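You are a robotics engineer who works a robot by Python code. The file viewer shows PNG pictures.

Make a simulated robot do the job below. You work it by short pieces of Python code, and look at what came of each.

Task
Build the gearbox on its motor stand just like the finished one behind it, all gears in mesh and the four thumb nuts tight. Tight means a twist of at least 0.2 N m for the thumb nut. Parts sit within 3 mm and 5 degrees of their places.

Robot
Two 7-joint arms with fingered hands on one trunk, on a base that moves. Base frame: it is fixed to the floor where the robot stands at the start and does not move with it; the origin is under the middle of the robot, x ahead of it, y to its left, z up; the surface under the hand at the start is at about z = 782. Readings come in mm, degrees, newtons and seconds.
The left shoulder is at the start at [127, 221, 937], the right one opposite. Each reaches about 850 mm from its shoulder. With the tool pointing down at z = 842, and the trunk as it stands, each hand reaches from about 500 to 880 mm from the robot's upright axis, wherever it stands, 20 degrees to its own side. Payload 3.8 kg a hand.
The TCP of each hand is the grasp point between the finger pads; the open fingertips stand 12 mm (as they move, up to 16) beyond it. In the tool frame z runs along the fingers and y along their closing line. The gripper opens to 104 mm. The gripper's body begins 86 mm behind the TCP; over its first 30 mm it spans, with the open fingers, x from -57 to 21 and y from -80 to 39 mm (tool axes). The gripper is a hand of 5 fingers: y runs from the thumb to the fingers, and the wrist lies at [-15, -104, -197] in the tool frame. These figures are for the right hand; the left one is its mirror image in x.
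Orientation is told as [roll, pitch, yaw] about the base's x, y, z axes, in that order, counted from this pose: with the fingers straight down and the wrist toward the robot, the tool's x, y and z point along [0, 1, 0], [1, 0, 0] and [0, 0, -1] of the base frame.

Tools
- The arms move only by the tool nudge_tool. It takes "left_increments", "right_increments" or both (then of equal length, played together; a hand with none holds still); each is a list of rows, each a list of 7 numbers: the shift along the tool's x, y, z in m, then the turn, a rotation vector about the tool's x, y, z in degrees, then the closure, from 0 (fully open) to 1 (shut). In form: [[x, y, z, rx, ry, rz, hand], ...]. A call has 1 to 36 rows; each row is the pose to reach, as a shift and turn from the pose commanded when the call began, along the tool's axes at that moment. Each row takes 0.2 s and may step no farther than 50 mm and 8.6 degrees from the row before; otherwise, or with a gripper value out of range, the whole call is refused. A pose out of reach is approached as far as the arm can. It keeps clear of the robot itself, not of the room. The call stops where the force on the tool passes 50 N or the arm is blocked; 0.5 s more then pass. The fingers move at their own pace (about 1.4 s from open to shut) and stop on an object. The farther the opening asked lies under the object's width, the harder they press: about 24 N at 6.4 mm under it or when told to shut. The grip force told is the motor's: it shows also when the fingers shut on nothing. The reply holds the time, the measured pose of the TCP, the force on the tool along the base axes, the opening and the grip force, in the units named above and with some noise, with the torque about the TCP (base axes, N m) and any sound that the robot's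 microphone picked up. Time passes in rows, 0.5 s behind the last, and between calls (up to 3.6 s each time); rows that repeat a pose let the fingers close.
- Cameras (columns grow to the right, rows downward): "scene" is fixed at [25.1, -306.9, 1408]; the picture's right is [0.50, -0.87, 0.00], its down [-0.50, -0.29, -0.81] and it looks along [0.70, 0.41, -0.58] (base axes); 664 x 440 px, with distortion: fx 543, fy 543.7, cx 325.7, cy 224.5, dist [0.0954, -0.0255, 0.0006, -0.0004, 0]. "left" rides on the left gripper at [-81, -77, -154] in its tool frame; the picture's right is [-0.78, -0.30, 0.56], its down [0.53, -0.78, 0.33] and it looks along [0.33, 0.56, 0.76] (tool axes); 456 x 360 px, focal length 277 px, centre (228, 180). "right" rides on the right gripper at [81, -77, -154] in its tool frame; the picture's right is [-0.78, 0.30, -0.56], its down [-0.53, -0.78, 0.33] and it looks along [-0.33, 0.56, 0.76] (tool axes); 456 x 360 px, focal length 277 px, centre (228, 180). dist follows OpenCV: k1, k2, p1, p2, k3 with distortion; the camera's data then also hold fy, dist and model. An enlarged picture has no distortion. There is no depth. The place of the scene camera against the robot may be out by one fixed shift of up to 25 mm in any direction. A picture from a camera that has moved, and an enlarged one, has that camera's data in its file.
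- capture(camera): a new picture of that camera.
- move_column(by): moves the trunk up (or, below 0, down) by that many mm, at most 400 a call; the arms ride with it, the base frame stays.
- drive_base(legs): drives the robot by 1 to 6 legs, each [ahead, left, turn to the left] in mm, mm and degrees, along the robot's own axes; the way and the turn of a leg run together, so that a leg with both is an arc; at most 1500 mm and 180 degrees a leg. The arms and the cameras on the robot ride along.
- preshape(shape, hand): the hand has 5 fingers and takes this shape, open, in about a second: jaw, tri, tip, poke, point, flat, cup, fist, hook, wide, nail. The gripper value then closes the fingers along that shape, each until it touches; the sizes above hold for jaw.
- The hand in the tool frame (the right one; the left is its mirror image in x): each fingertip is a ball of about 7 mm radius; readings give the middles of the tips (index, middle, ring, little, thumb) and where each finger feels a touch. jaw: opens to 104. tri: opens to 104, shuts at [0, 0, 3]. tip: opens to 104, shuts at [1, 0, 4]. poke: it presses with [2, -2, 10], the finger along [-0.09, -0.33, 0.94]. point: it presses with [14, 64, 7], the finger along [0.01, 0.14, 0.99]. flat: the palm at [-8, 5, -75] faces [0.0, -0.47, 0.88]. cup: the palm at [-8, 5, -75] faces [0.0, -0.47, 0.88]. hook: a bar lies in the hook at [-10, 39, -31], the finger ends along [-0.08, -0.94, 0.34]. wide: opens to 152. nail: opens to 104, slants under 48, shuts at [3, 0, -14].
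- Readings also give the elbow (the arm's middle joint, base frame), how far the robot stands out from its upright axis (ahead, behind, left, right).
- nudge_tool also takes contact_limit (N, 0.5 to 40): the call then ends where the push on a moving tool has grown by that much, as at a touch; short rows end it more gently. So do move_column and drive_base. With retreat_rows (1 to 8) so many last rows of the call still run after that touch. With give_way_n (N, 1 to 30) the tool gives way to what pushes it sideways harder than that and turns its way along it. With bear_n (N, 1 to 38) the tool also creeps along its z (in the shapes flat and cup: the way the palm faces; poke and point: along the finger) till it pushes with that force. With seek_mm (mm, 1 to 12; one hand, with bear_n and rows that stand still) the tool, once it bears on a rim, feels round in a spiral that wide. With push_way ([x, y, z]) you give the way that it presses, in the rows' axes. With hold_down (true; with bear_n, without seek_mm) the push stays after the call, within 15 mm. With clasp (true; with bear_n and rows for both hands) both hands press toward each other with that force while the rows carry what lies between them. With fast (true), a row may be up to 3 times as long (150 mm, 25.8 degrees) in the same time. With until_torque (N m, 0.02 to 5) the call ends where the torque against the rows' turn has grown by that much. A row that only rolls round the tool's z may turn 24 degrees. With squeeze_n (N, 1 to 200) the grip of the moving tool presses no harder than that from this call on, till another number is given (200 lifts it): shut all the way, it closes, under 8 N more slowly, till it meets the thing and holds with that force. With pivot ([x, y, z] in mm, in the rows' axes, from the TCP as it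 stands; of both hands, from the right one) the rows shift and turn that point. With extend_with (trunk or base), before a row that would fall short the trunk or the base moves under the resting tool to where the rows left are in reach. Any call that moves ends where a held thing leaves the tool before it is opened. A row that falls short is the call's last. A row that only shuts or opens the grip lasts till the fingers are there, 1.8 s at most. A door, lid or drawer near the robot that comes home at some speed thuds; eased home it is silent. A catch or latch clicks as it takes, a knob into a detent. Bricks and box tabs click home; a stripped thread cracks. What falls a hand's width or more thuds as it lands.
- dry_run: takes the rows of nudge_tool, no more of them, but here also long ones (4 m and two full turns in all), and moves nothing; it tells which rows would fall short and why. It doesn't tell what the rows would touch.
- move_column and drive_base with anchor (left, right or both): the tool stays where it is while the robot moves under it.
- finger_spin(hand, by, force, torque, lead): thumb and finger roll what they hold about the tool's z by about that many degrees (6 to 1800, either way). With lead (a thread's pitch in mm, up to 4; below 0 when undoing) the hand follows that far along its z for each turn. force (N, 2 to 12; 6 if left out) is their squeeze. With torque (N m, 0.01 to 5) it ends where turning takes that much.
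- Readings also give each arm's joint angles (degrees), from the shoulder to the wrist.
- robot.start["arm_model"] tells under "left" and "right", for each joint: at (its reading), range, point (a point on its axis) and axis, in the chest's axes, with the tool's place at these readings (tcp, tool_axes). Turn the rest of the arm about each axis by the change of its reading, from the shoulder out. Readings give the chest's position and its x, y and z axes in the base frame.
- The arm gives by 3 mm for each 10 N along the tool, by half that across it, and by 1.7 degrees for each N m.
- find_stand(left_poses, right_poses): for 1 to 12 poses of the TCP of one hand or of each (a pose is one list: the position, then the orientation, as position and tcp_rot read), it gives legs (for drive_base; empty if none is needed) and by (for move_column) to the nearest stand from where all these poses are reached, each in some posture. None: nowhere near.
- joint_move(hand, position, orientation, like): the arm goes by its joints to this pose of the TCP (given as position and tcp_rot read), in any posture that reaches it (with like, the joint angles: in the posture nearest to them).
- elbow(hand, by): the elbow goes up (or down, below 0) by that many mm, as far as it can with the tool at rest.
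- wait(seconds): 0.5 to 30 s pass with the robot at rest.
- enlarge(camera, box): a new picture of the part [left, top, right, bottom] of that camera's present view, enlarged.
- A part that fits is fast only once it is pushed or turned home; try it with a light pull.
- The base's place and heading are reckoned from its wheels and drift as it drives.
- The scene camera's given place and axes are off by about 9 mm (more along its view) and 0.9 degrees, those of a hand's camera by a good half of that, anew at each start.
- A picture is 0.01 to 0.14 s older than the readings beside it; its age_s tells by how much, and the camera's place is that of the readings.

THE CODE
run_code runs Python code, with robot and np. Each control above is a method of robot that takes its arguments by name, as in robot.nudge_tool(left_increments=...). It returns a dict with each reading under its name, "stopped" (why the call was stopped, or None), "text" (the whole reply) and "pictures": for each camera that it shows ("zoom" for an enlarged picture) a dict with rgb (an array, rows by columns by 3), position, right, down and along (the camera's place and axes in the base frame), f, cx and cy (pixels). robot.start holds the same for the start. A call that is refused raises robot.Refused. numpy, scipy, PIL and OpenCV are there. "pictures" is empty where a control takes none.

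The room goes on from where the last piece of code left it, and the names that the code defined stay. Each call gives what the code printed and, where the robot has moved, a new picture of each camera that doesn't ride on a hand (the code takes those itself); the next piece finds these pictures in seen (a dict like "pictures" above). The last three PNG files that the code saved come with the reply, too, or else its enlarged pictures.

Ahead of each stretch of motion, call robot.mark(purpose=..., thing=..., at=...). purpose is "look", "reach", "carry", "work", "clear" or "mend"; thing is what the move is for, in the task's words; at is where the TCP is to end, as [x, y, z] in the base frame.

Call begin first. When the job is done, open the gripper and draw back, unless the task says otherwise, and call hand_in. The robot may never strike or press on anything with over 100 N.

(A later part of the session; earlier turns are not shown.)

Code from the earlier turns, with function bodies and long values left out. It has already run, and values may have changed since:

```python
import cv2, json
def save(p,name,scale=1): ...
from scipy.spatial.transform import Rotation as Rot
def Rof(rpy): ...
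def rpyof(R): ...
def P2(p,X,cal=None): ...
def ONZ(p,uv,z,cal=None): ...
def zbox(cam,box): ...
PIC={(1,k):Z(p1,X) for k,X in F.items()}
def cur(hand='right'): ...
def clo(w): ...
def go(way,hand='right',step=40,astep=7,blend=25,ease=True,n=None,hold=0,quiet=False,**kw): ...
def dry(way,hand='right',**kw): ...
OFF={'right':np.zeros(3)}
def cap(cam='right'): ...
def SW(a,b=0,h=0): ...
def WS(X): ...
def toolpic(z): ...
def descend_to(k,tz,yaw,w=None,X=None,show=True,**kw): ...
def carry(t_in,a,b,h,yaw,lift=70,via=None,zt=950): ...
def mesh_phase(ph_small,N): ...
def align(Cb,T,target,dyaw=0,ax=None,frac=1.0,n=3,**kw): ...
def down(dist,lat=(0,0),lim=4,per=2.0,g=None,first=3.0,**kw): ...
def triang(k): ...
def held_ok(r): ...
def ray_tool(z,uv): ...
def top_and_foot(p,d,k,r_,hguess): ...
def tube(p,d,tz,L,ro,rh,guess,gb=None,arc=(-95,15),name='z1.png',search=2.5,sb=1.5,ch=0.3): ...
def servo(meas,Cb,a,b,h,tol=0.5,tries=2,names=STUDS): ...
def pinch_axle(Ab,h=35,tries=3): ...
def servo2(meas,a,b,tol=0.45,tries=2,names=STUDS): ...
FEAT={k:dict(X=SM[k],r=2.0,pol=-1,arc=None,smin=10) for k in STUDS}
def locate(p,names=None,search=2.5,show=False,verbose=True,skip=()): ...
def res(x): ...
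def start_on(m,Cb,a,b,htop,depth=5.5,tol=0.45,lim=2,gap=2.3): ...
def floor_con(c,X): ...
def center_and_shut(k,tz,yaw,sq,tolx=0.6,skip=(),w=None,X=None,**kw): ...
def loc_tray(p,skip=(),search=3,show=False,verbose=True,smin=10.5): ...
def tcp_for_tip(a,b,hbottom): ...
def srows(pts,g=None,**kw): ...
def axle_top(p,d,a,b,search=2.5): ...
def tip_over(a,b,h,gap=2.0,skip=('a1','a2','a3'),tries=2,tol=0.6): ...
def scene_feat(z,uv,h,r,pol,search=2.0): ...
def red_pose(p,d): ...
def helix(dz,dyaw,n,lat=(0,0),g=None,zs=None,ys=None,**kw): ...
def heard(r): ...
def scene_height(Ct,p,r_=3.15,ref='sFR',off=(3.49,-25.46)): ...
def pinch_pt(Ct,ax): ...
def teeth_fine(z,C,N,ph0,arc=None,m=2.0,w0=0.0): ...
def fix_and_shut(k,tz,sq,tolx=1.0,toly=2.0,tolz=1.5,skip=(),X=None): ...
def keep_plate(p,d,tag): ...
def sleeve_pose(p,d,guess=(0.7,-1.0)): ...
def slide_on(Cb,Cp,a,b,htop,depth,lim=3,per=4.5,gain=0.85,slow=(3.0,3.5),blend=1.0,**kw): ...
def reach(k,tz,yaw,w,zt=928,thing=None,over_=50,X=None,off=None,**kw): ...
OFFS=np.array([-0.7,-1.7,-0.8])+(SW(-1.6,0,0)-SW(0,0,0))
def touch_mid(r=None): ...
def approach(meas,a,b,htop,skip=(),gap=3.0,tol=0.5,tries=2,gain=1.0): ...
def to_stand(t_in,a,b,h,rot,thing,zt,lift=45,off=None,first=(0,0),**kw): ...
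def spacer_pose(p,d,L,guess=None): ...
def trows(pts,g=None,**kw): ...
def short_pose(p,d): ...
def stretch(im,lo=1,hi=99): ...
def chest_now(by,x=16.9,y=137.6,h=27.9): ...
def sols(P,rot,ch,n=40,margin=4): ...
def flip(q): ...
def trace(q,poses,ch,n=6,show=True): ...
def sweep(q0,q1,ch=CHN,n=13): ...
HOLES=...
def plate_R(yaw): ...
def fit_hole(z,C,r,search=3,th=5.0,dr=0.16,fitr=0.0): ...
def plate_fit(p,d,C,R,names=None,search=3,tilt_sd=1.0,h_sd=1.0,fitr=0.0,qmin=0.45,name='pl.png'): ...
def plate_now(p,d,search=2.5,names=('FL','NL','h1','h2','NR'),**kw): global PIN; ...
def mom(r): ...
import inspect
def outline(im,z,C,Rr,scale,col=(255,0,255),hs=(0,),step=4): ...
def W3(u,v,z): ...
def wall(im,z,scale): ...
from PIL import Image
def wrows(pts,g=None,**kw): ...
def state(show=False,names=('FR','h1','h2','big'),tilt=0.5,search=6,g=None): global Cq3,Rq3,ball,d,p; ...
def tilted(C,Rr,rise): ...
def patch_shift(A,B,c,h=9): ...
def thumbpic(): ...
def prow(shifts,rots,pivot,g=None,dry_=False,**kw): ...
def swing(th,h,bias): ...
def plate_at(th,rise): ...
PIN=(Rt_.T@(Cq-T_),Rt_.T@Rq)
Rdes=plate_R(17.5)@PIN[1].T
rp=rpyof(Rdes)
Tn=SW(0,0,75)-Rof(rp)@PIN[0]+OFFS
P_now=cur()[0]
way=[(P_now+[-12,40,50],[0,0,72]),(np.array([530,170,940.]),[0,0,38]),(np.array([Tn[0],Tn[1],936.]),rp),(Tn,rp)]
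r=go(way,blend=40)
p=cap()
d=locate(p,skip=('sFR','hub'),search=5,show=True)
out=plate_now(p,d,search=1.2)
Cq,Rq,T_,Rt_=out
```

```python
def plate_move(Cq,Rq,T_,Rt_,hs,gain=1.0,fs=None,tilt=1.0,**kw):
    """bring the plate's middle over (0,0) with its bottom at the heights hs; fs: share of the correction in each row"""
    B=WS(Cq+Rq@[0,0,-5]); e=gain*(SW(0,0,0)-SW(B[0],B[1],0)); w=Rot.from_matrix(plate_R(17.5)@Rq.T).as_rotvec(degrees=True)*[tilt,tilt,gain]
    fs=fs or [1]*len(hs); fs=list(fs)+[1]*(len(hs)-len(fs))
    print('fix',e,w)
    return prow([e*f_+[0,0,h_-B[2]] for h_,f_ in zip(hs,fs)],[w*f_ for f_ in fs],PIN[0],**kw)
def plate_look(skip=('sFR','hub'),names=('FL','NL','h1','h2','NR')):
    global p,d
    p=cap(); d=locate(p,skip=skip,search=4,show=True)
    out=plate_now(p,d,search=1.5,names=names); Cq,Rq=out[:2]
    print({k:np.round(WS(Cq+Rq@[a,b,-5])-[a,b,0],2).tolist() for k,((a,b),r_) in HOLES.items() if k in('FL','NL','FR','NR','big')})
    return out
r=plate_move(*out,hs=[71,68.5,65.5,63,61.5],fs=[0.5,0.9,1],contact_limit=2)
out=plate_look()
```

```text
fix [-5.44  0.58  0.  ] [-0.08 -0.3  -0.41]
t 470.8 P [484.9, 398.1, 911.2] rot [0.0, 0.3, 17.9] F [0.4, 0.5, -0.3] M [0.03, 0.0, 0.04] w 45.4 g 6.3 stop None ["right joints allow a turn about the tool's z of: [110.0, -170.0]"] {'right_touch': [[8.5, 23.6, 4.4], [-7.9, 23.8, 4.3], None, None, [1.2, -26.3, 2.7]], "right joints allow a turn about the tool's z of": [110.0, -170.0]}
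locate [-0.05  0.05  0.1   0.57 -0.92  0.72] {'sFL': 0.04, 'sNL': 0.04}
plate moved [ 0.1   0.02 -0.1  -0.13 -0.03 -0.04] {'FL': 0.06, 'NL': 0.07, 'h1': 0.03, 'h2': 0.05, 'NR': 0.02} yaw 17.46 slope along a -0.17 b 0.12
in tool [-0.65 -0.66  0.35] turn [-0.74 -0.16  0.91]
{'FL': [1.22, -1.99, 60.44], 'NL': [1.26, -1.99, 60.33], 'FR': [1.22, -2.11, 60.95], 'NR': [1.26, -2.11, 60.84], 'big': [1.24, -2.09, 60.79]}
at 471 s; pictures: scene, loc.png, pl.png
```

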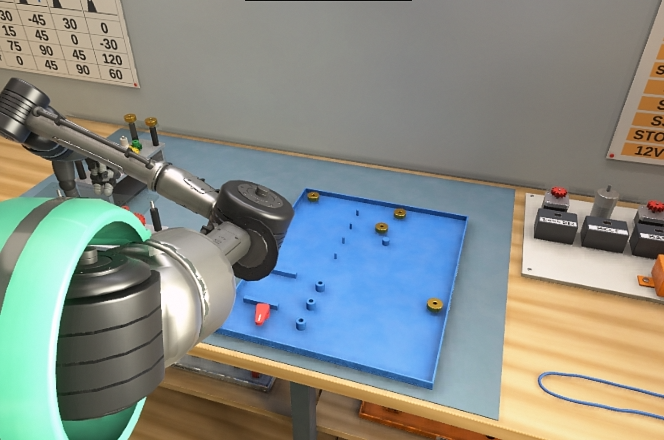

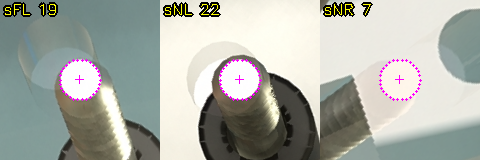

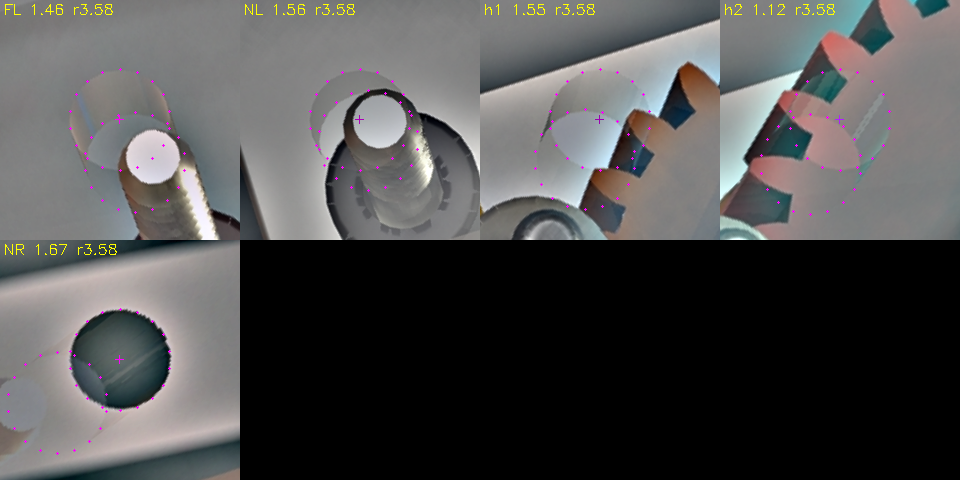

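```python
r=plate_move(*out,hs=[60.5,59.8,59.0],fs=[1,1,1],gain=0.9,tilt=0.5,contact_limit=2)
out=plate_look()
```

```text
fix [ 2.1  -0.51  0.  ] [0.06 0.08 0.04]
t 471.9 P [487.6, 397.9, 908.1] rot [0.0, 0.4, 17.9] F [0.4, 0.7, -1.2] M [0.01, 0.0, 0.0] w 45.5 g 5.9 stop None ["right joints allow a turn about the tool's z of: [110.0, -170.0]"] {'right_touch': [[9.4, 24.2, 3.7], [-9.0, 24.0, 3.6], None, None, [1.2, -26.4, 3.1]], "right joints allow a turn about the tool's z of": [110.0, -170.0]}
locate [-0.02  0.03  0.06  0.55 -0.61 -0.52] {'sFL': 0.02, 'sNL': 0.02}
plate moved [-0.13  0.03  0.02  0.41 -0.08 -0.21] {'FL': 0.06, 'NL': 0.06, 'h1': 0.04, 'h2': 0.04, 'NR': 0.02} yaw 17.27 slope along a 0.18 b 0.27
in tool [-0.59 -0.78  0.33] turn [-0.94  0.2   1.12]
{'FL': [0.33, 0.14, 58.33], 'NL': [0.54, 0.14, 58.09], 'FR': [0.33, -0.55, 57.8], 'NR': [0.54, -0.55, 57.56], 'big': [0.43, -0.4, 57.79]}
at 472 s; pictures: scene, loc.png, pl.png
```

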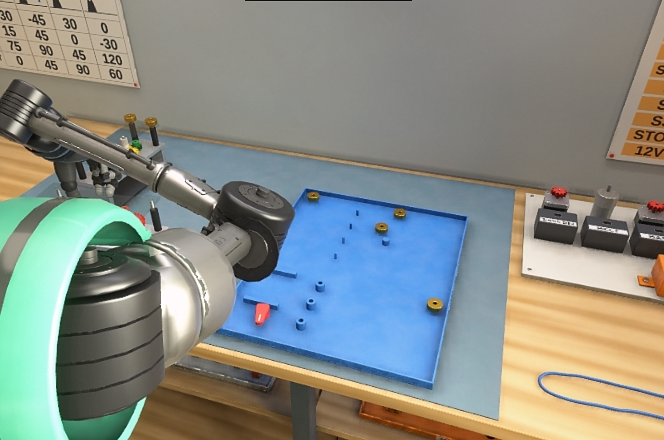

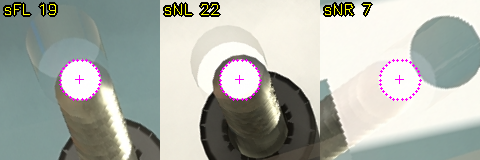

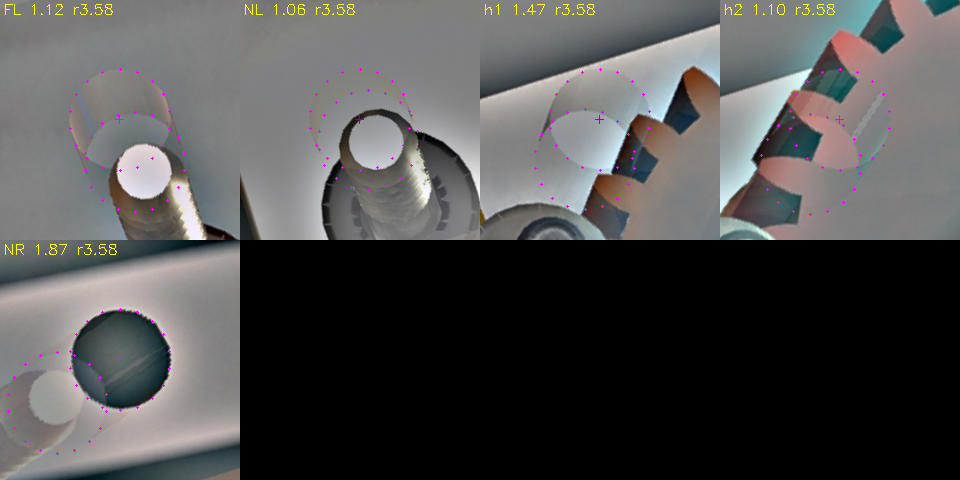

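```python
FEAT['sNR']['smin']=6
d=locate(p,skip=('sFR','hub'),search=2); out=plate_now(p,d,search=1.0); Cq,Rq=out[:2]
print({k:np.round(WS(Cq+Rq@[a,b,-5])-[a,b,0],2).tolist() for k,((a,b),r_) in HOLES.items() if k in('FL','NL','FR','NR','big')})
r=plate_move(*out,hs=[57.6,56.8,55.9,55,54.1,53.2,52.2,51,49.5,48],gain=0.9,tilt=0.4,contact_limit=2); heard(r)
out=plate_look()
```

```text
locate [-0.01  0.02  0.04  0.57 -0.61 -0.54] {'sFL': 0.02, 'sNL': 0.01}
plate moved [ 0.04  0.01 -0.04 -0.01 -0.04 -0.01] {'FL': 0.06, 'NL': 0.08, 'h1': 0.04, 'h2': 0.03, 'NR': 0.02} yaw 17.28 slope along a 0.16 b 0.30
in tool [-0.59 -0.74  0.37] turn [-0.98  0.18  1.13]
{'FL': [0.35, 0.18, 58.32], 'NL': [0.54, 0.18, 58.05], 'FR': [0.35, -0.45, 57.84], 'NR': [0.54, -0.45, 57.56], 'big': [0.45, -0.32, 57.8]}
fix [ 0.24 -0.35  0.  ] [-0.1   0.1   0.19]
t 474.3 P [488.8, 397.4, 898.0] rot [0.0, 0.3, 17.9] F [-0.8, -0.1, -0.3] M [-0.01, -0.02, -0.05] w 44.9 g 5.7 stop None ["right joints allow a turn about the tool's z of: [110.0, -170.0]"] {'right_touch': [[9.0, 24.1, 3.8], [-8.4, 24.1, 4.8], None, None, [0.2, -25.3, 4.3]], "right joints allow a turn about the tool's z of": [110.0, -170.0]}
[]
locate [-0.13  0.07  0.02  2.15  0.16  0.83] {'sFL': 0.03, 'sNL': 0.04, 'sNR': 0.01}
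plate moved [ 0.31 -0.41 -0.53 -0.44  1.18  0.17] {'FL': 0.01, 'NL': 0.01, 'h1': 0.08, 'h2': 0.05} yaw 17.37 slope along a 0.03 b -0.95
in tool [-1.07 -0.57  0.9 ] turn [0.28 0.13 0.97]
{'FL': [-0.29, 1.04, 48.1], 'NL': [-0.17, 1.05, 48.96], 'FR': [-0.29, 0.65, 48.0], 'NR': [-0.17, 0.66, 48.86], 'big': [-0.23, 0.74, 48.45]}
at 474 s; pictures: scene, loc.png, pl.png
```

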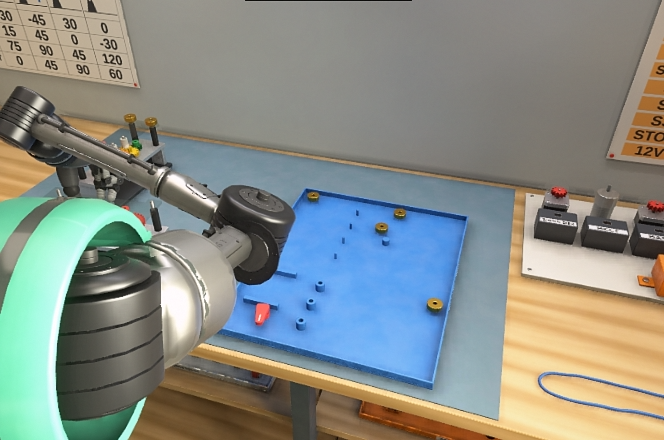

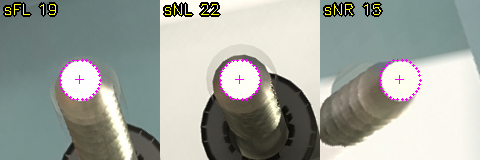

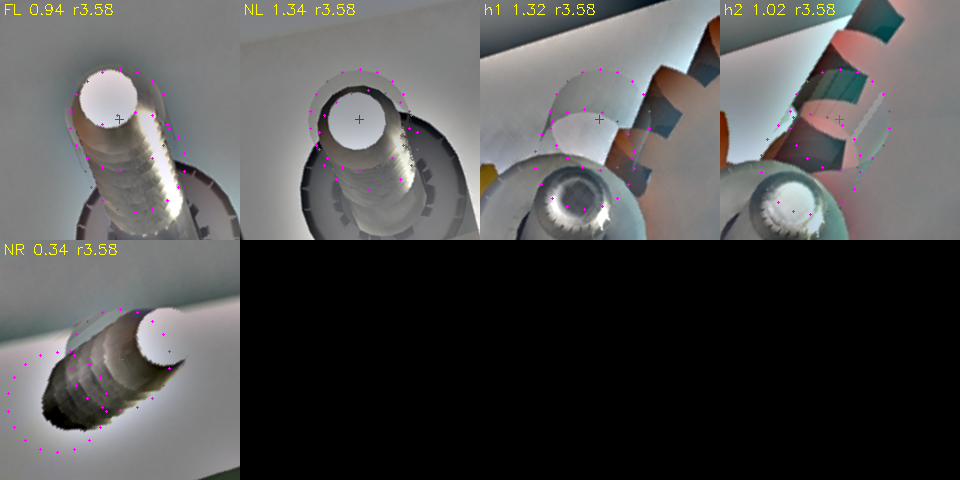

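```python
r=plate_move(*out,hs=[47.8,46.8,45.9,45,44.1,43.2,42.3,41.4,40.6,39.8,39.1,38.5],gain=0.8,tilt=0.0,contact_limit=2.5); heard(r)
out=plate_look(names=('FL','NL','h1','h2'))
z=zbox('right',[40,110,340,345]); save(z,'z1.png',2)
```

```text
fix [-0.7  -0.03  0.  ] [ 0.  -0.   0.1]
t 477.6 P [488.5, 397.9, 889.2] rot [0.0, 0.3, 17.9] F [0.4, -0.5, 0.0] M [0.01, -0.03, -0.01] w 44.2 g 6.0 stop stopped in row 12 (right hand): the force on the tool changed by as much as was asked; the commanded pose now lies on the row's line, as far along as the tool got ["right joints allow a turn about the tool's z of: [110.0, -170.0]", "stopped in row 12 (right hand): the force on the tool changed by as much as was asked; the commanded pose now lies on the row's line, as far along as the tool got"] {'right_touch': [[8.6, 24.1, 4.3], [-8.9, 24.4, 4.0], None, None, [0.0, -25.7, 3.7]], "right joints allow a turn about the tool's z of": [110.0, -170.0]}
['stopped in row 12 (right hand): the force on the tool changed by as much as was asked; the']
locate [-0.1   0.06  0.03  1.36  0.61 -0.24] {'sFL': 0.02, 'sNL': 0.02, 'sNR': 0.01}
plate moved [-0.59  0.22  0.65  0.12 -1.86  0.01] {'FL': 0.03, 'NL': 0.05, 'h1': 0.18, 'h2': 0.09} yaw 17.44 slope along a -0.44 b 0.89
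in tool [-0.68 -1.07  0.25] turn [-1.53 -0.34  0.97]
{'FL': [-0.01, -0.04, 39.39], 'NL': [0.05, -0.04, 38.58], 'FR': [-0.0, -0.25, 40.69], 'NR': [0.05, -0.24, 39.88], 'big': [0.02, -0.2, 40.01]}
at 478 s; pictures: scene, loc.png, pl.png, z1.png
```

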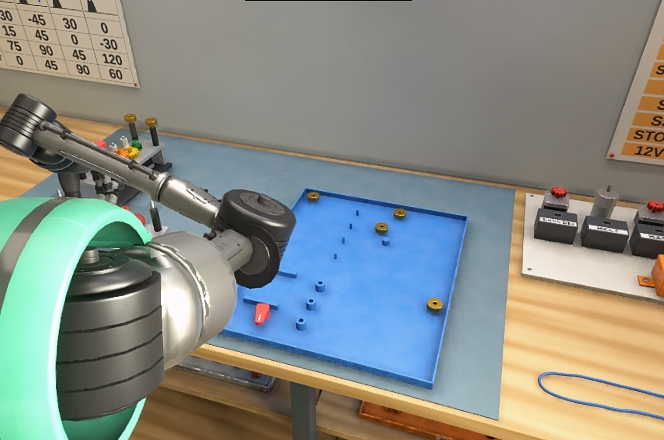

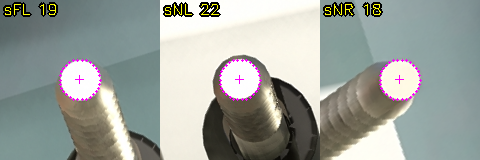

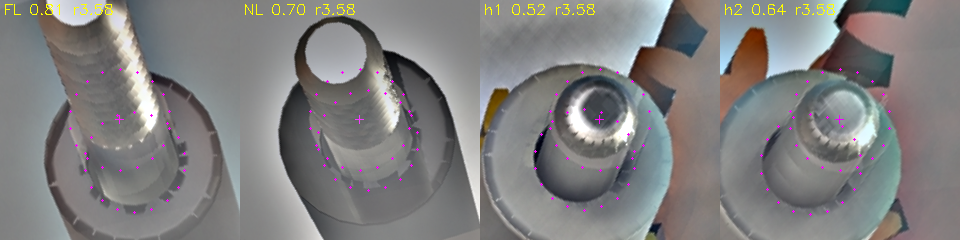

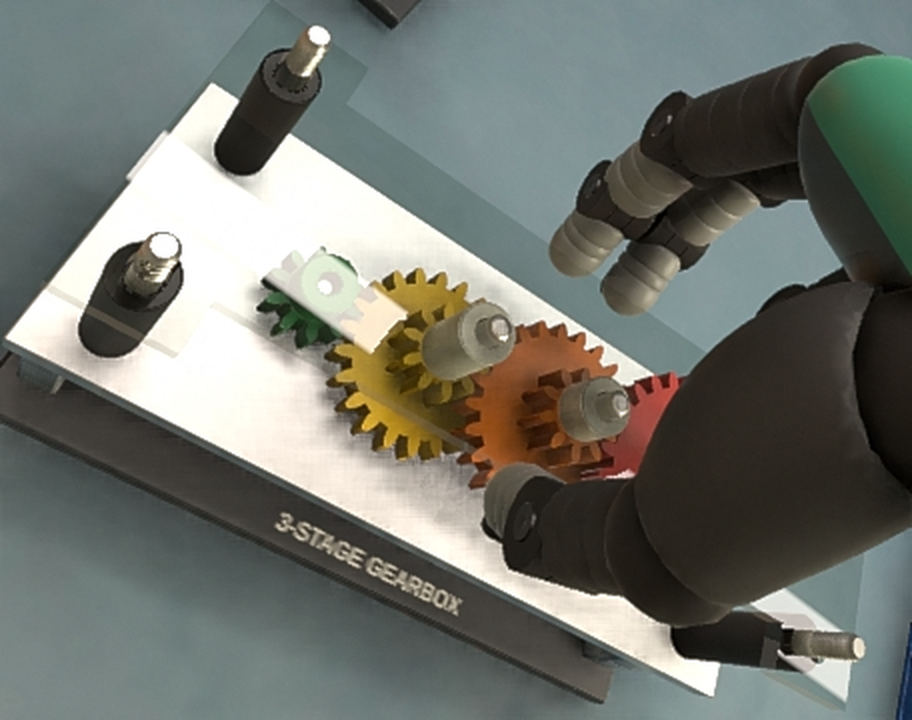

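```python
P_now=cur()[0]
robot.mark(purpose="clear",thing="clear plate",at=(P_now+[0,0,55]).tolist())
r=trows([(0,0,0,clo(62)),(0,0,-0.5,clo(62)),(0,0,-6,clo(63)),(0,0,-18,clo(63)),(0,0,-36,clo(60)),(0,0,-50,clo(56)),(0,0,-55,clo(52))],squeeze_n=200); heard(r)
p=cap(); d=locate(p,search=4,show=True); print(OFF)
Cq,Rq=plate_fit(p,d,SW(0,0,45.3),plate_R(17.5),search=1.5,tilt_sd=1,h_sd=1)
print(WS(Cq))
save(p,'r.png',2)
print(PIC.keys())
```

```text
t 480.4 P [487.4, 396.7, 945.3] rot [0.0, 0.4, 17.9] F [0.1, -0.1, 0.8] M [0.0, 0.03, 0.0] w 51.3 g 0.0 stop None ["right joints allow a turn about the tool's z of: [110.0, -160.0]"] {"right joints allow a turn about the tool's z of": [110.0, -160.0]}
[]
locate [ 0.16 -0.02  0.08  0.53  0.06  0.48] {'sFL': 0.03, 'sNL': 0.04, 'sNR': 3.75, 'hub': 0.3}
{'right': array([-1.54, -2.16, -0.67])}
plate moved [-0.52  0.01 -0.61  0.54 -0.38  0.32] {'FL': 0.05, 'NL': 0.06, 'h1': 0.1, 'h2': 0.1} yaw 17.82 slope along a 0.40 b 0.53
[ 0.16 -0.49 44.69]
dict_keys([(1, 'h1'), (1, 'h2'), (1, 'h3'), (1, 'mot'), (1, 'sFL'), (1, 'sNL'), (1, 'sFR'), (1, 'sNR'), (1, 'orange'), (1, 'ax1'), (1, 'spS2'), (1, 'red'), (2, 'nutA'), (2, 'spS1'), (2, 'spT1'), (2, 'green'), (2, 'yellow'), (2, 'sl1'), (2, 'sl3'), (2, 'nutC'), (2, 'nutD'), (2, 'spT2'), (2, 'ax1'), (2, 'fing'), (3, 'green'), (3, 'nutA'), (3, 'spS1'), (3, 'spT1'), (3, 'yellow'), (3, 'sl1'), (3, 'sl3'), (3, 'nutC'), (3, 'fing'), (4, 'green'), (4, 'nutA'), (4, 'yellow'), (4, 'sl3'), (5, 'nutA'), (5, 'sl3'), (6, 'h1'), (6, 'h2'), (6, 'h3'), (6, 'sFL'), (6, 'sNL'), (6, 'sFR'), (6, 'sNR'), (6, 'mot'), (15, 'ax1'), (15, 'ax2'), (15, 'orange'), (15, 'yellow'), (15, 'spS2'), (15, 'spT2'), (15, 'nutD'), (15, 'nutA'), (15, 'nutB'), (15, 'nutC'), (15, 'spS1'), (15, 'spT1'), (15, 'sl1'), (15, 'sl2'), (15, 'sl3'),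 (15, 'sl4'), (41, 'ax3'), 'ptr', 'red', 'orange', (48, 'spS2'), (48, 'spT2'), (48, 'red'), 'platefar', 'ptr2', (89, 'nutB'), (89, 'nutC'), (89, 'spT1'), (89, 'sl1'), (89, 'sl2'), (89, 'sl3'), (90, 'nutB'), (90, 'nutC'), (90, 'red'), 'model', 'model2', 'plate_scene', 'model3', 'ptr3', 'ptr4'])
at 480 s; pictures: scene, loc.png, pl.png, r.png
```

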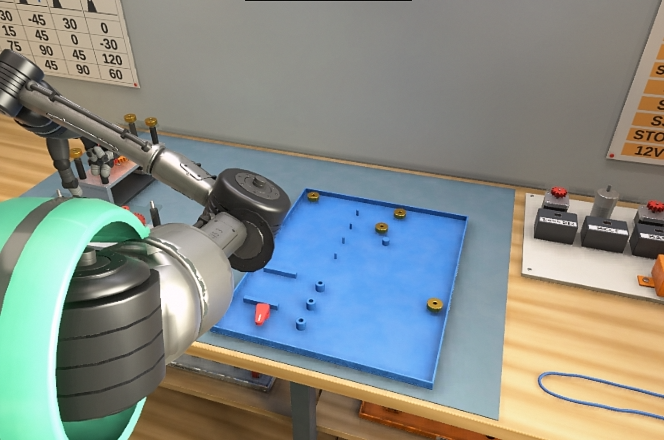

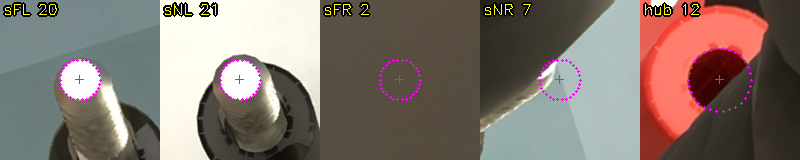

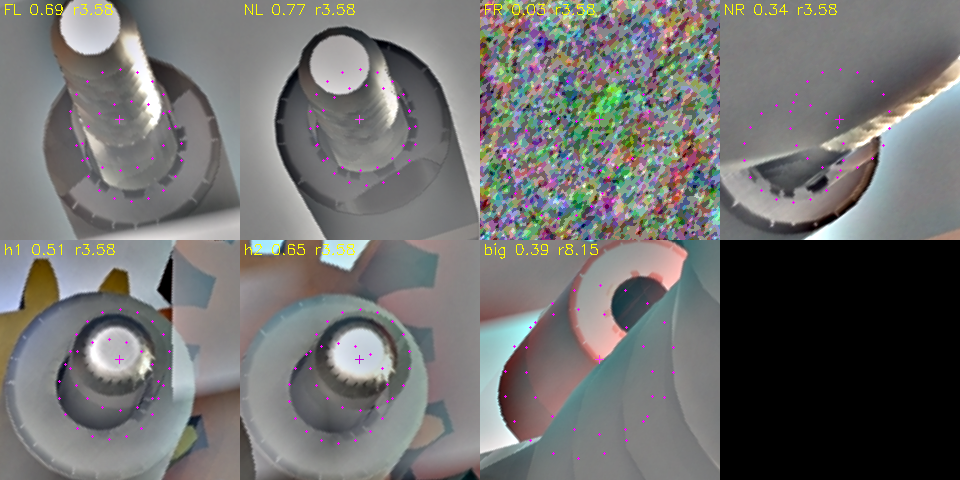

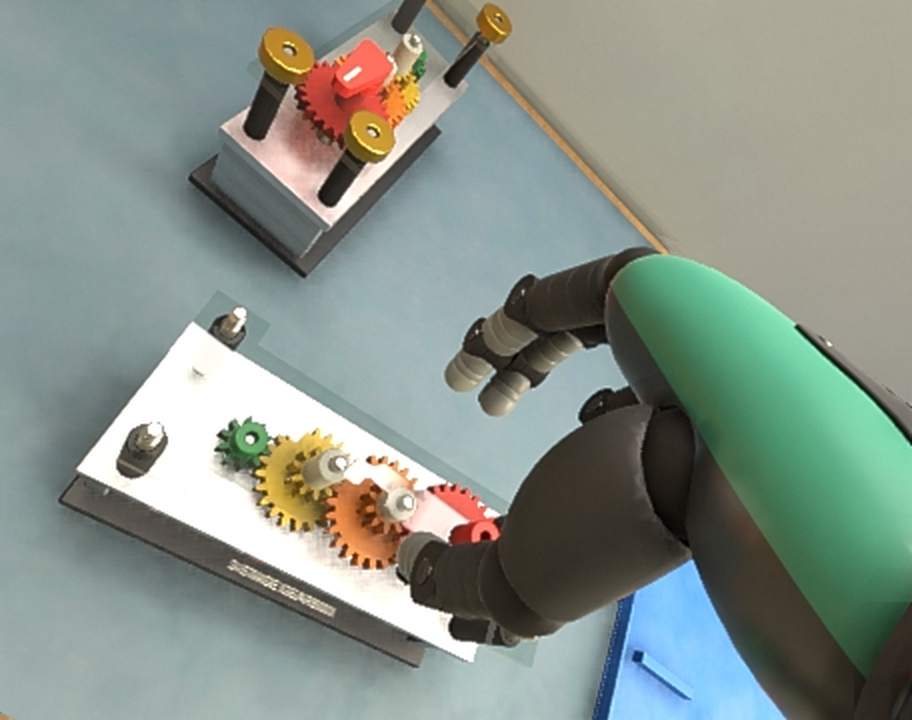

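```python
FEAT['sNR']['smin']=10
zs=zbox('scene',[207,278,317,351]); PIC['ptr5']=zs; save(zs,'z1.png',2)
zm=zbox('right',[140,5,216,65]); PIC['model4']=zm; save(zm,'z2.png',2)
ims=[cv2.resize(PIC[k]['rgb'],(600,int(600*PIC[k]['rgb'].shape[0]/PIC[k]['rgb'].shape[1]))) for k in ('ptr','ptr2','ptr3','ptr4','model','model2','model3')]
H_=max(i.shape[0] for i in ims); ims=[np.pad(i,((0,H_-i.shape[0]),(0,0),(0,0))) for i in ims]+[np.zeros((H_,600,3),np.uint8)]*2
Image.fromarray(np.vstack([np.hstack(ims[i:i+3]) for i in (0,3,6)])).save('z3.png')
for k in ('ptr','ptr2','ptr3','ptr4','model','model2','model3'): print(k,PIC[k]['cam'],PIC[k]['position'],PIC[k]['f'],PIC[k].get('view'))
```

```text
ptr tool [ 494.24  119.53 1021.94] 1316.8 41
ptr2 tool [ 481.1   122.03 1019.68] 1263.3 71
ptr3 tool [ 560.56 -178.76 1032.74] 1663.3 187
ptr4 tool [ 557.36 -176.25  956.49] 1663.3 189
model tool [ 348.81  541.39 1108.94] 907.3 139
model2 tool [ 348.81  541.39 1108.94] 1663.3 139
model3 tool [ 560.56 -178.76 1032.74] 831.7 187
at 480 s; pictures: z1.png, z2.png, z3.png
```

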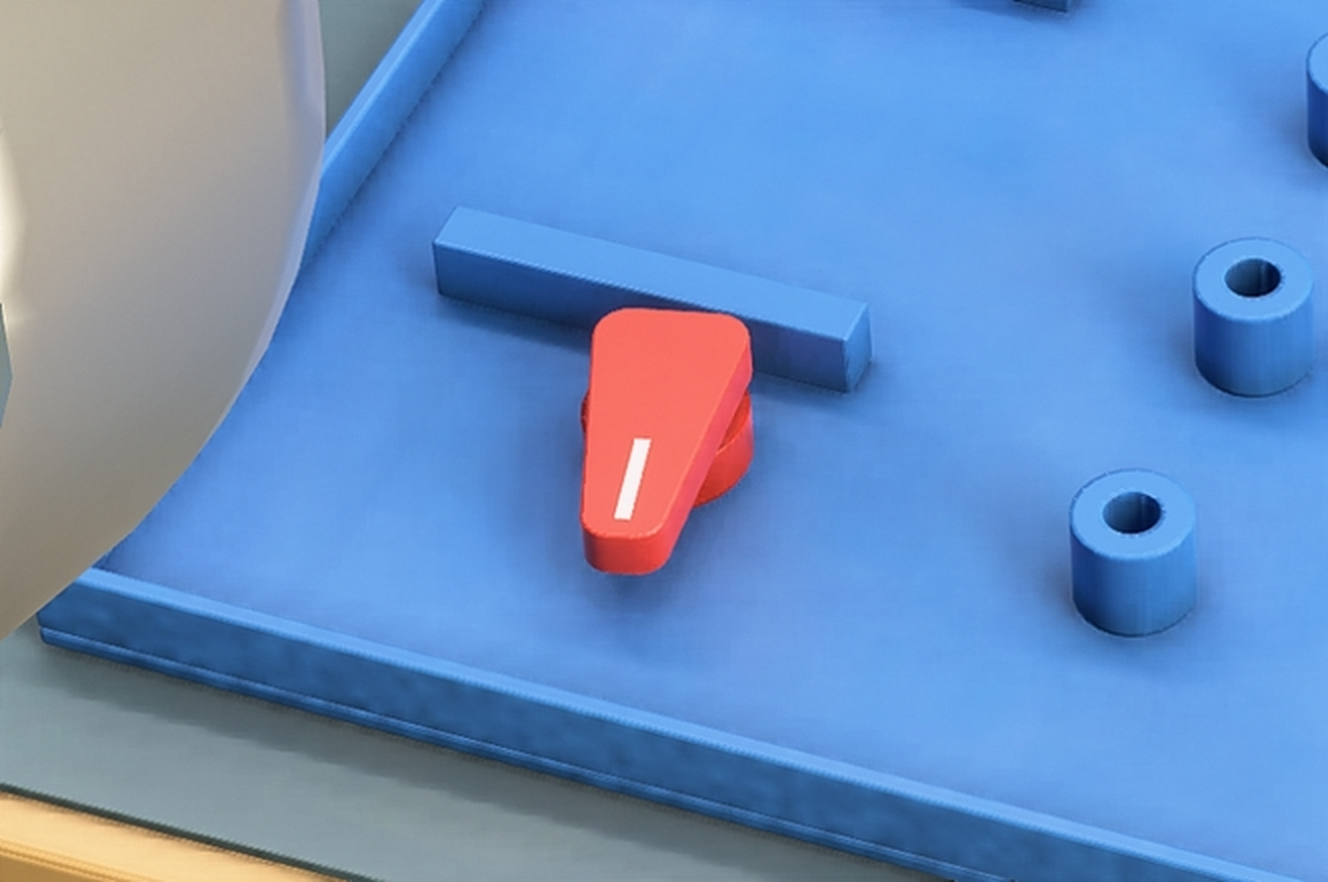

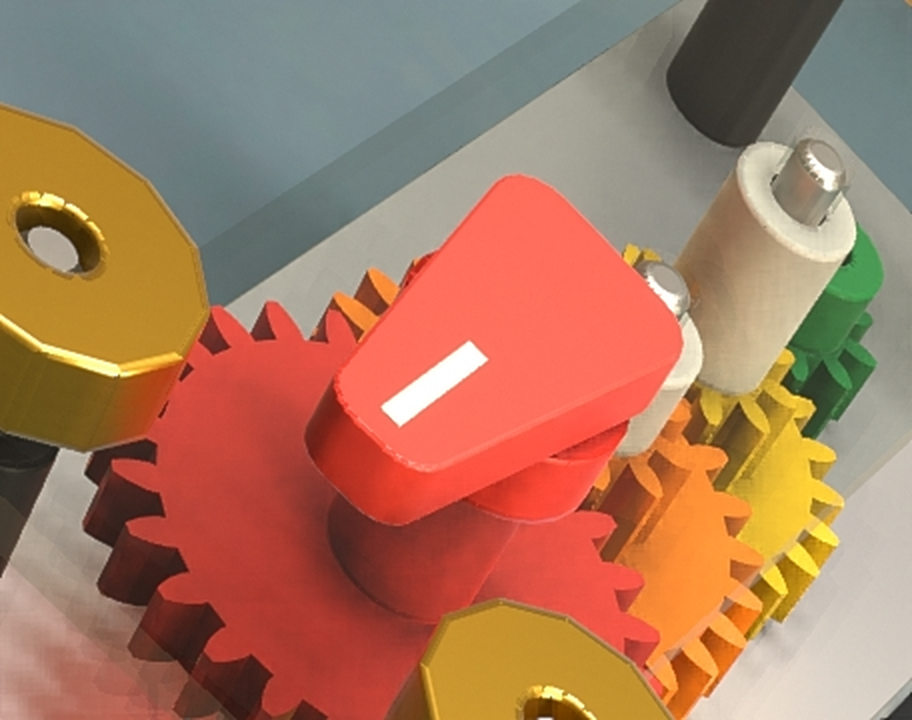

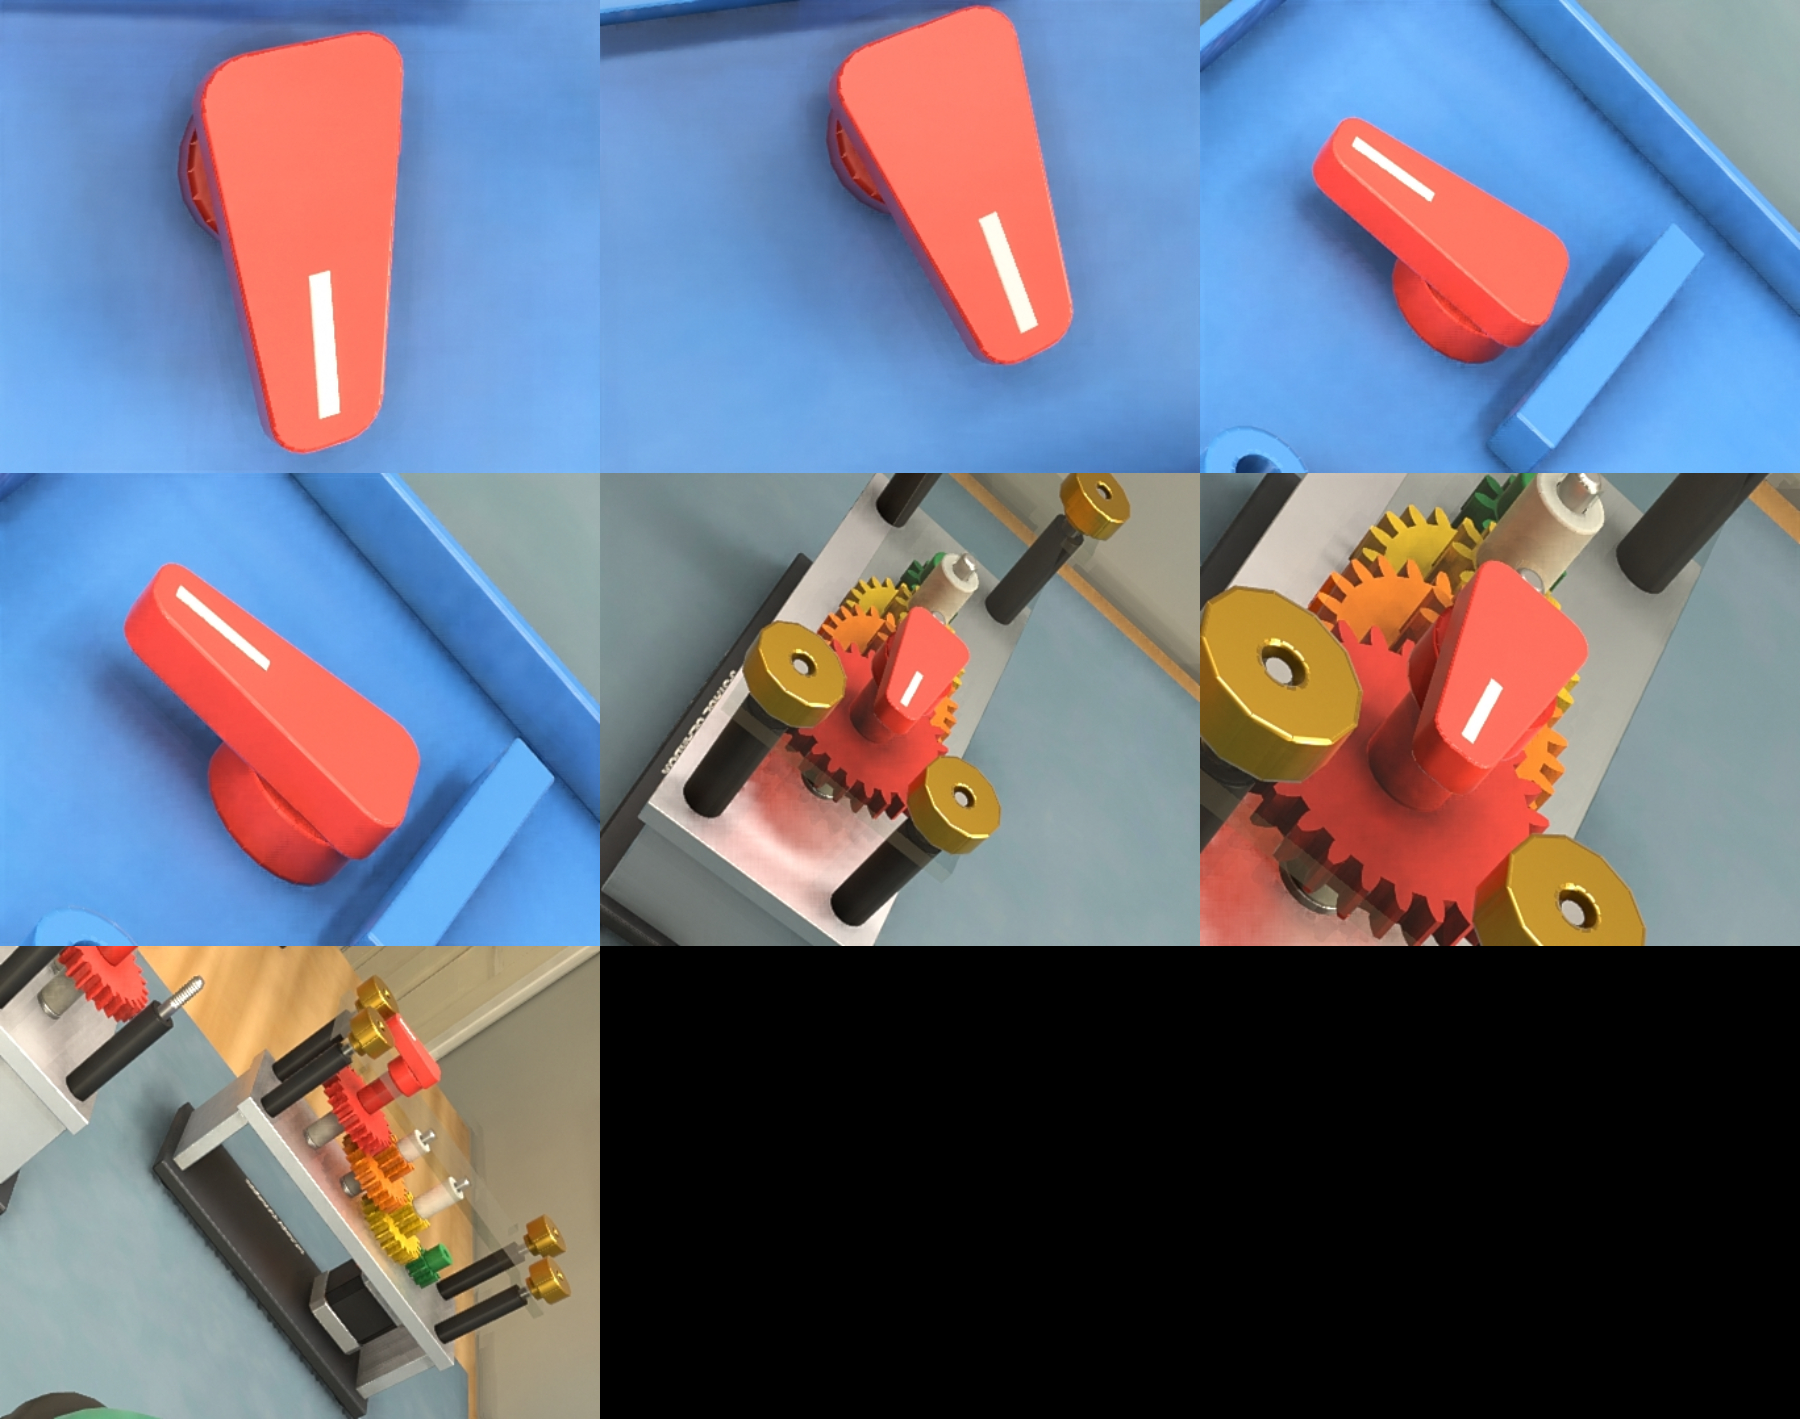

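```python
from scipy.optimize import least_squares
from scipy import ndimage as ndi
def stripe(z,near=None):
    im=z['rgb'].astype(float); m=((im[...,1]>205)&(im[...,2]>200)&(im[...,0]>225)).astype(np.uint8)
    red=((im[...,0]>190)&(im[...,1]<150)&(im[...,2]<150)).astype(np.uint8)
    n,lab,st,cen=cv2.connectedComponentsWithStats(m); best=None
    for i in range(1,n):
        if st[i,4]<40: continue
        mm=(lab==i).astype(np.uint8); ring=cv2.dilate(mm,np.ones((11,11)))-cv2.dilate(mm,np.ones((5,5)))
        f=(red*ring).sum()/ring.sum()
        if f>0.6 and (best is None or st[i,4]>best[0]): best=(st[i,4],mm)
    if best is None: return None
    reg=cv2.dilate(best[1],np.ones((5,5)))>0; g=im[...,1]; lo=np.median(g[(cv2.dilate(best[1],np.ones((11,11)))>0)&~reg]); hi=np.median(g[best[1]>0])
    w=np.clip((g-lo)/(hi-lo),0,1)*reg; yy,xx=np.nonzero(reg); return np.c_[xx+0.5,yy+0.5],w[yy,xx]
def stripe3(z,h):
    uv,w=stripe(z); X=np.array([ONZ(z,u,h) for u in uv])[:,:2]; c=(X*w[:,None]).sum(0)/w.sum(); Cv=((X-c).T*w)@(X-c)/w.sum(); ev_,V_=np.linalg.eigh(Cv)
    return c,np.degrees(np.arctan2(V_[1,1],V_[0,1]))%180,np.sqrt(12*ev_[::-1])
for k in ('ptr','ptr2','ptr3','ptr4','ptr5'):
    print(k,[np.round(np.hstack(stripe3(PIC[k],h)),2).tolist() for h in (800,803)])
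def topview(z,h,c,half=32,n=640):
    g=np.linspace(-half,half,n); X=np.stack([c[0]-g[:,None]+0*g[None],c[1]-g[None]+0*g[:,None],np.full((n,n),h)],-1)
    uv=P2(z,X.reshape(-1,3)).reshape(n,n,2)-0.5
    return cv2.remap(z['rgb'],uv[...,0].astype(np.float32),uv[...,1].astype(np.float32),cv2.INTER_CUBIC)
Image.fromarray(np.hstack([topview(PIC[k],801.5,(492,85)) for k in ('ptr','ptr2')])).save('z1.png')
save(PIC['ptr4'],'z2.png',2)
```

```text
ptr [[489.0, 73.92, 25.42, 14.19, 2.08], [489.08, 74.53, 25.42, 14.0, 2.05]]
ptr2 [[489.16, 73.9, 25.41, 14.22, 2.07], [489.05, 74.56, 25.41, 14.02, 2.05]]
ptr3 [[486.78, 76.19, 25.79, 14.31, 2.38], [487.73, 72.9, 25.79, 14.13, 2.35]]
ptr4 [[486.23, 76.36, 25.64, 14.2, 2.42], [487.59, 71.52, 25.64, 13.93, 2.37]]
ptr5 [[496.11, 83.18, 24.84, 14.23, 2.12], [493.79, 81.25, 24.84, 14.16, 2.11]]
at 480 s; pictures: z1.png, z2.png
```

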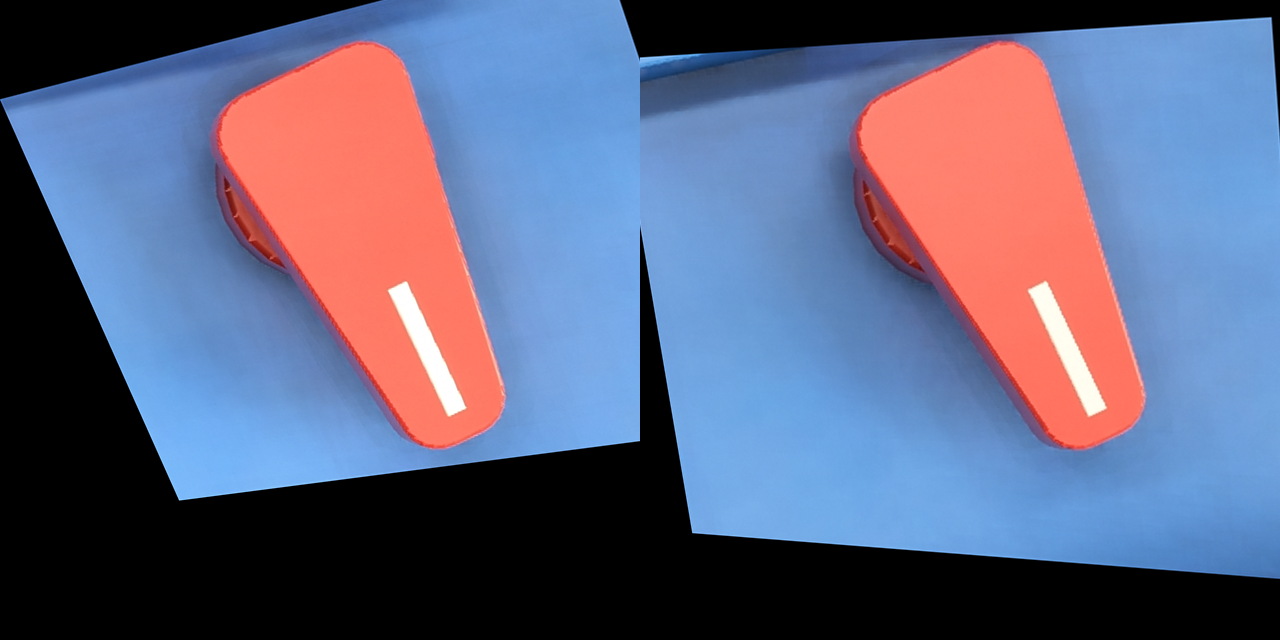

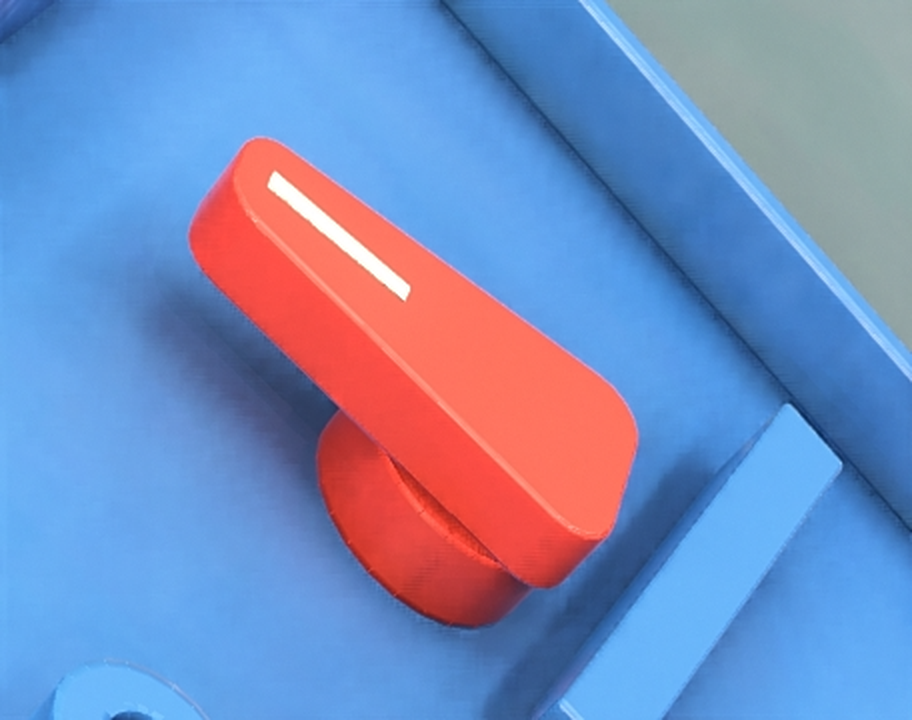

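```python
def red_edge(z,near,rad,bg='blue'):
    im=z['rgb'].astype(np.float32); sc=im[...,0]-im[...,2]
    sc=cv2.resize(cv2.GaussianBlur(sc,(0,0),0.6),None,fx=3,fy=3,interpolation=cv2.INTER_CUBIC)
    m=ndi.binary_fill_holes(sc>25).astype(np.uint8); n,lab=cv2.connectedComponents(m); uv=(P2(z,near)*3).astype(int); m=(lab==lab[uv[1],uv[0]]).astype(np.uint8)
    c=max(cv2.findContours(m,cv2.RETR_EXTERNAL,cv2.CHAIN_APPROX_NONE)[0],key=len)[:,0]
    c=(c[::max(1,len(c)//260)]+0.5)/3; H_,W_=im.shape[:2]
    return c[(c[:,0]>2)&(c[:,1]>2)&(c[:,0]<W_-2)&(c[:,1]<H_-2)]
def ptr_pts(S_):
    r_,hr,ht,x0,x1,c0,c1,rc,xs=S_; th=np.radians(np.arange(0,360,7.5)); cir=np.c_[np.cos(th),np.sin(th)]
    ring=np.vstack([np.c_[r_*cir,np.full(len(th),h)] for h in (0.15,hr)])
    bl=np.vstack([np.c_[rc*cir+c,np.full(len(th),h)] for h in (hr+0.15,ht-0.15) for c in ((x0+rc,c0),(x0+rc,-c0),(x1-rc,c1),(x1-rc,-c1))])
    return ring,bl
def sd_hull(pts,q):
    Hh=pts[cv2.convexHull(pts.astype(np.float32),returnPoints=False)[:,0]]; A_=Hh; B_=np.roll(Hh,-1,0); e=B_-A_; L2=(e*e).sum(1)+1e-12
    t=np.clip(((q[:,None]-A_)*e).sum(2)/L2,0,1); dist=np.linalg.norm(q[:,None]-A_-t[...,None]*e,axis=2).min(1)
    cr=e[:,0]*(q[:,None,1]-A_[:,1])-e[:,1]*(q[:,None,0]-A_[:,0]); ins=(cr>=0).all(1)|(cr<=0).all(1)
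    return np.where(ins,-dist,dist)
def Rz(a): return Rot.from_rotvec([0,0,a],degrees=True).as_matrix()
def ptr_res(z,edge,C,Rr,S_):
    ring,bl=ptr_pts(S_); k=np.linalg.norm(C-z['position'])/z['f']
    return np.minimum(sd_hull(P2(z,C+ring@Rr.T),edge),sd_hull(P2(z,C+bl@Rr.T),edge))*k
keys=('ptr','ptr2','ptr3','ptr4','ptr5'); ED={}; STp={}; x0=[10.5,8,15,-11,32,6.5,2.5,4,22]
for k in keys:
    c,an,_=stripe3(PIC[k],801.5); dr_=np.array([np.cos(np.radians(an)),np.sin(np.radians(an))]); C_=np.r_[c+22*dr_,786.5]
    ED[k]=red_edge(PIC[k],C_+[0,0,15],0); STp[k]=stripe(PIC[k]); x0+=[C_[0],C_[1],an+180]
def res_(x,det=False):
    e=[];o={}
    for i,k in enumerate(keys):
        C_=np.r_[x[9+3*i:11+3*i],786.5]; Rr=Rz(x[11+3*i]); z=PIC[k]
        a=ptr_res(z,ED[k],C_,Rr,x[:9]); o[k]=round(float(a.std()),3); e.append(a/0.1/np.sqrt(len(a)/40))
        uv,w=STp[k]; cu=(uv*w[:,None]).sum(0)/w.sum(); e.append((P2(z,C_+Rr@[x[8],0,x[2]+0.1])-cu)*np.linalg.norm(C_-z['position'])/z['f']/0.07)
    return o if det else np.concatenate(e)
sol=least_squares(res_,x0,loss='soft_l1',diff_step=None,x_scale=1.0,jac='3-point',max_nfev=30)
PS=sol.x[:9]; print(dict(zip('r hr ht x0 x1 c0 c1 rc xs'.split(),np.round(PS,2))),sol.x[9:].reshape(-1,3),res_(sol.x,True))
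def ptr_draw(z,C,Rr,scale=2,edge=None):
    im=cv2.resize(z['rgb'],None,fx=scale,fy=scale,interpolation=cv2.INTER_CUBIC)
    for pts,col in zip(ptr_pts(PS),((0,255,0),(255,255,0))):
        uv=P2(z,C+pts@Rr.T)*scale-0.5; cv2.polylines(im,[np.round(cv2.convexHull(uv.astype(np.float32))*16).astype(np.int32)],True,col,1,cv2.LINE_AA,4)
    if edge is not None:
        for u in edge*scale-0.5: cv2.circle(im,(int(round(u[0])),int(round(u[1]))),1,(0,0,0),-1)
    return im
Image.fromarray(np.hstack([ptr_draw(PIC[k],np.r_[sol.x[9+3*i:11+3*i],786.5],Rz(sol.x[11+3*i])) for i,k in enumerate(keys) if k in ('ptr','ptr4')])).save('z1.png')
```

```text
{'r': np.float64(10.49), 'hr': np.float64(8.28), 'ht': np.float64(15.45), 'x0': np.float64(-11.06), 'x1': np.float64(29.81), 'c0': np.float64(5.71), 'c1': np.float64(1.02), 'rc': np.float64(4.17), 'xs': np.float64(20.03)} [[507.23  82.54 205.11]
 [507.32  82.48 205.09]
 [505.46  82.58 205.56]
 [505.16  81.68 205.4 ]
 [512.75  90.17 204.47]] {'ptr': 0.427, 'ptr2': 0.439, 'ptr3': 0.089, 'ptr4': 0.11, 'ptr5': 0.245}
at 480 s; pictures: z1.png
```

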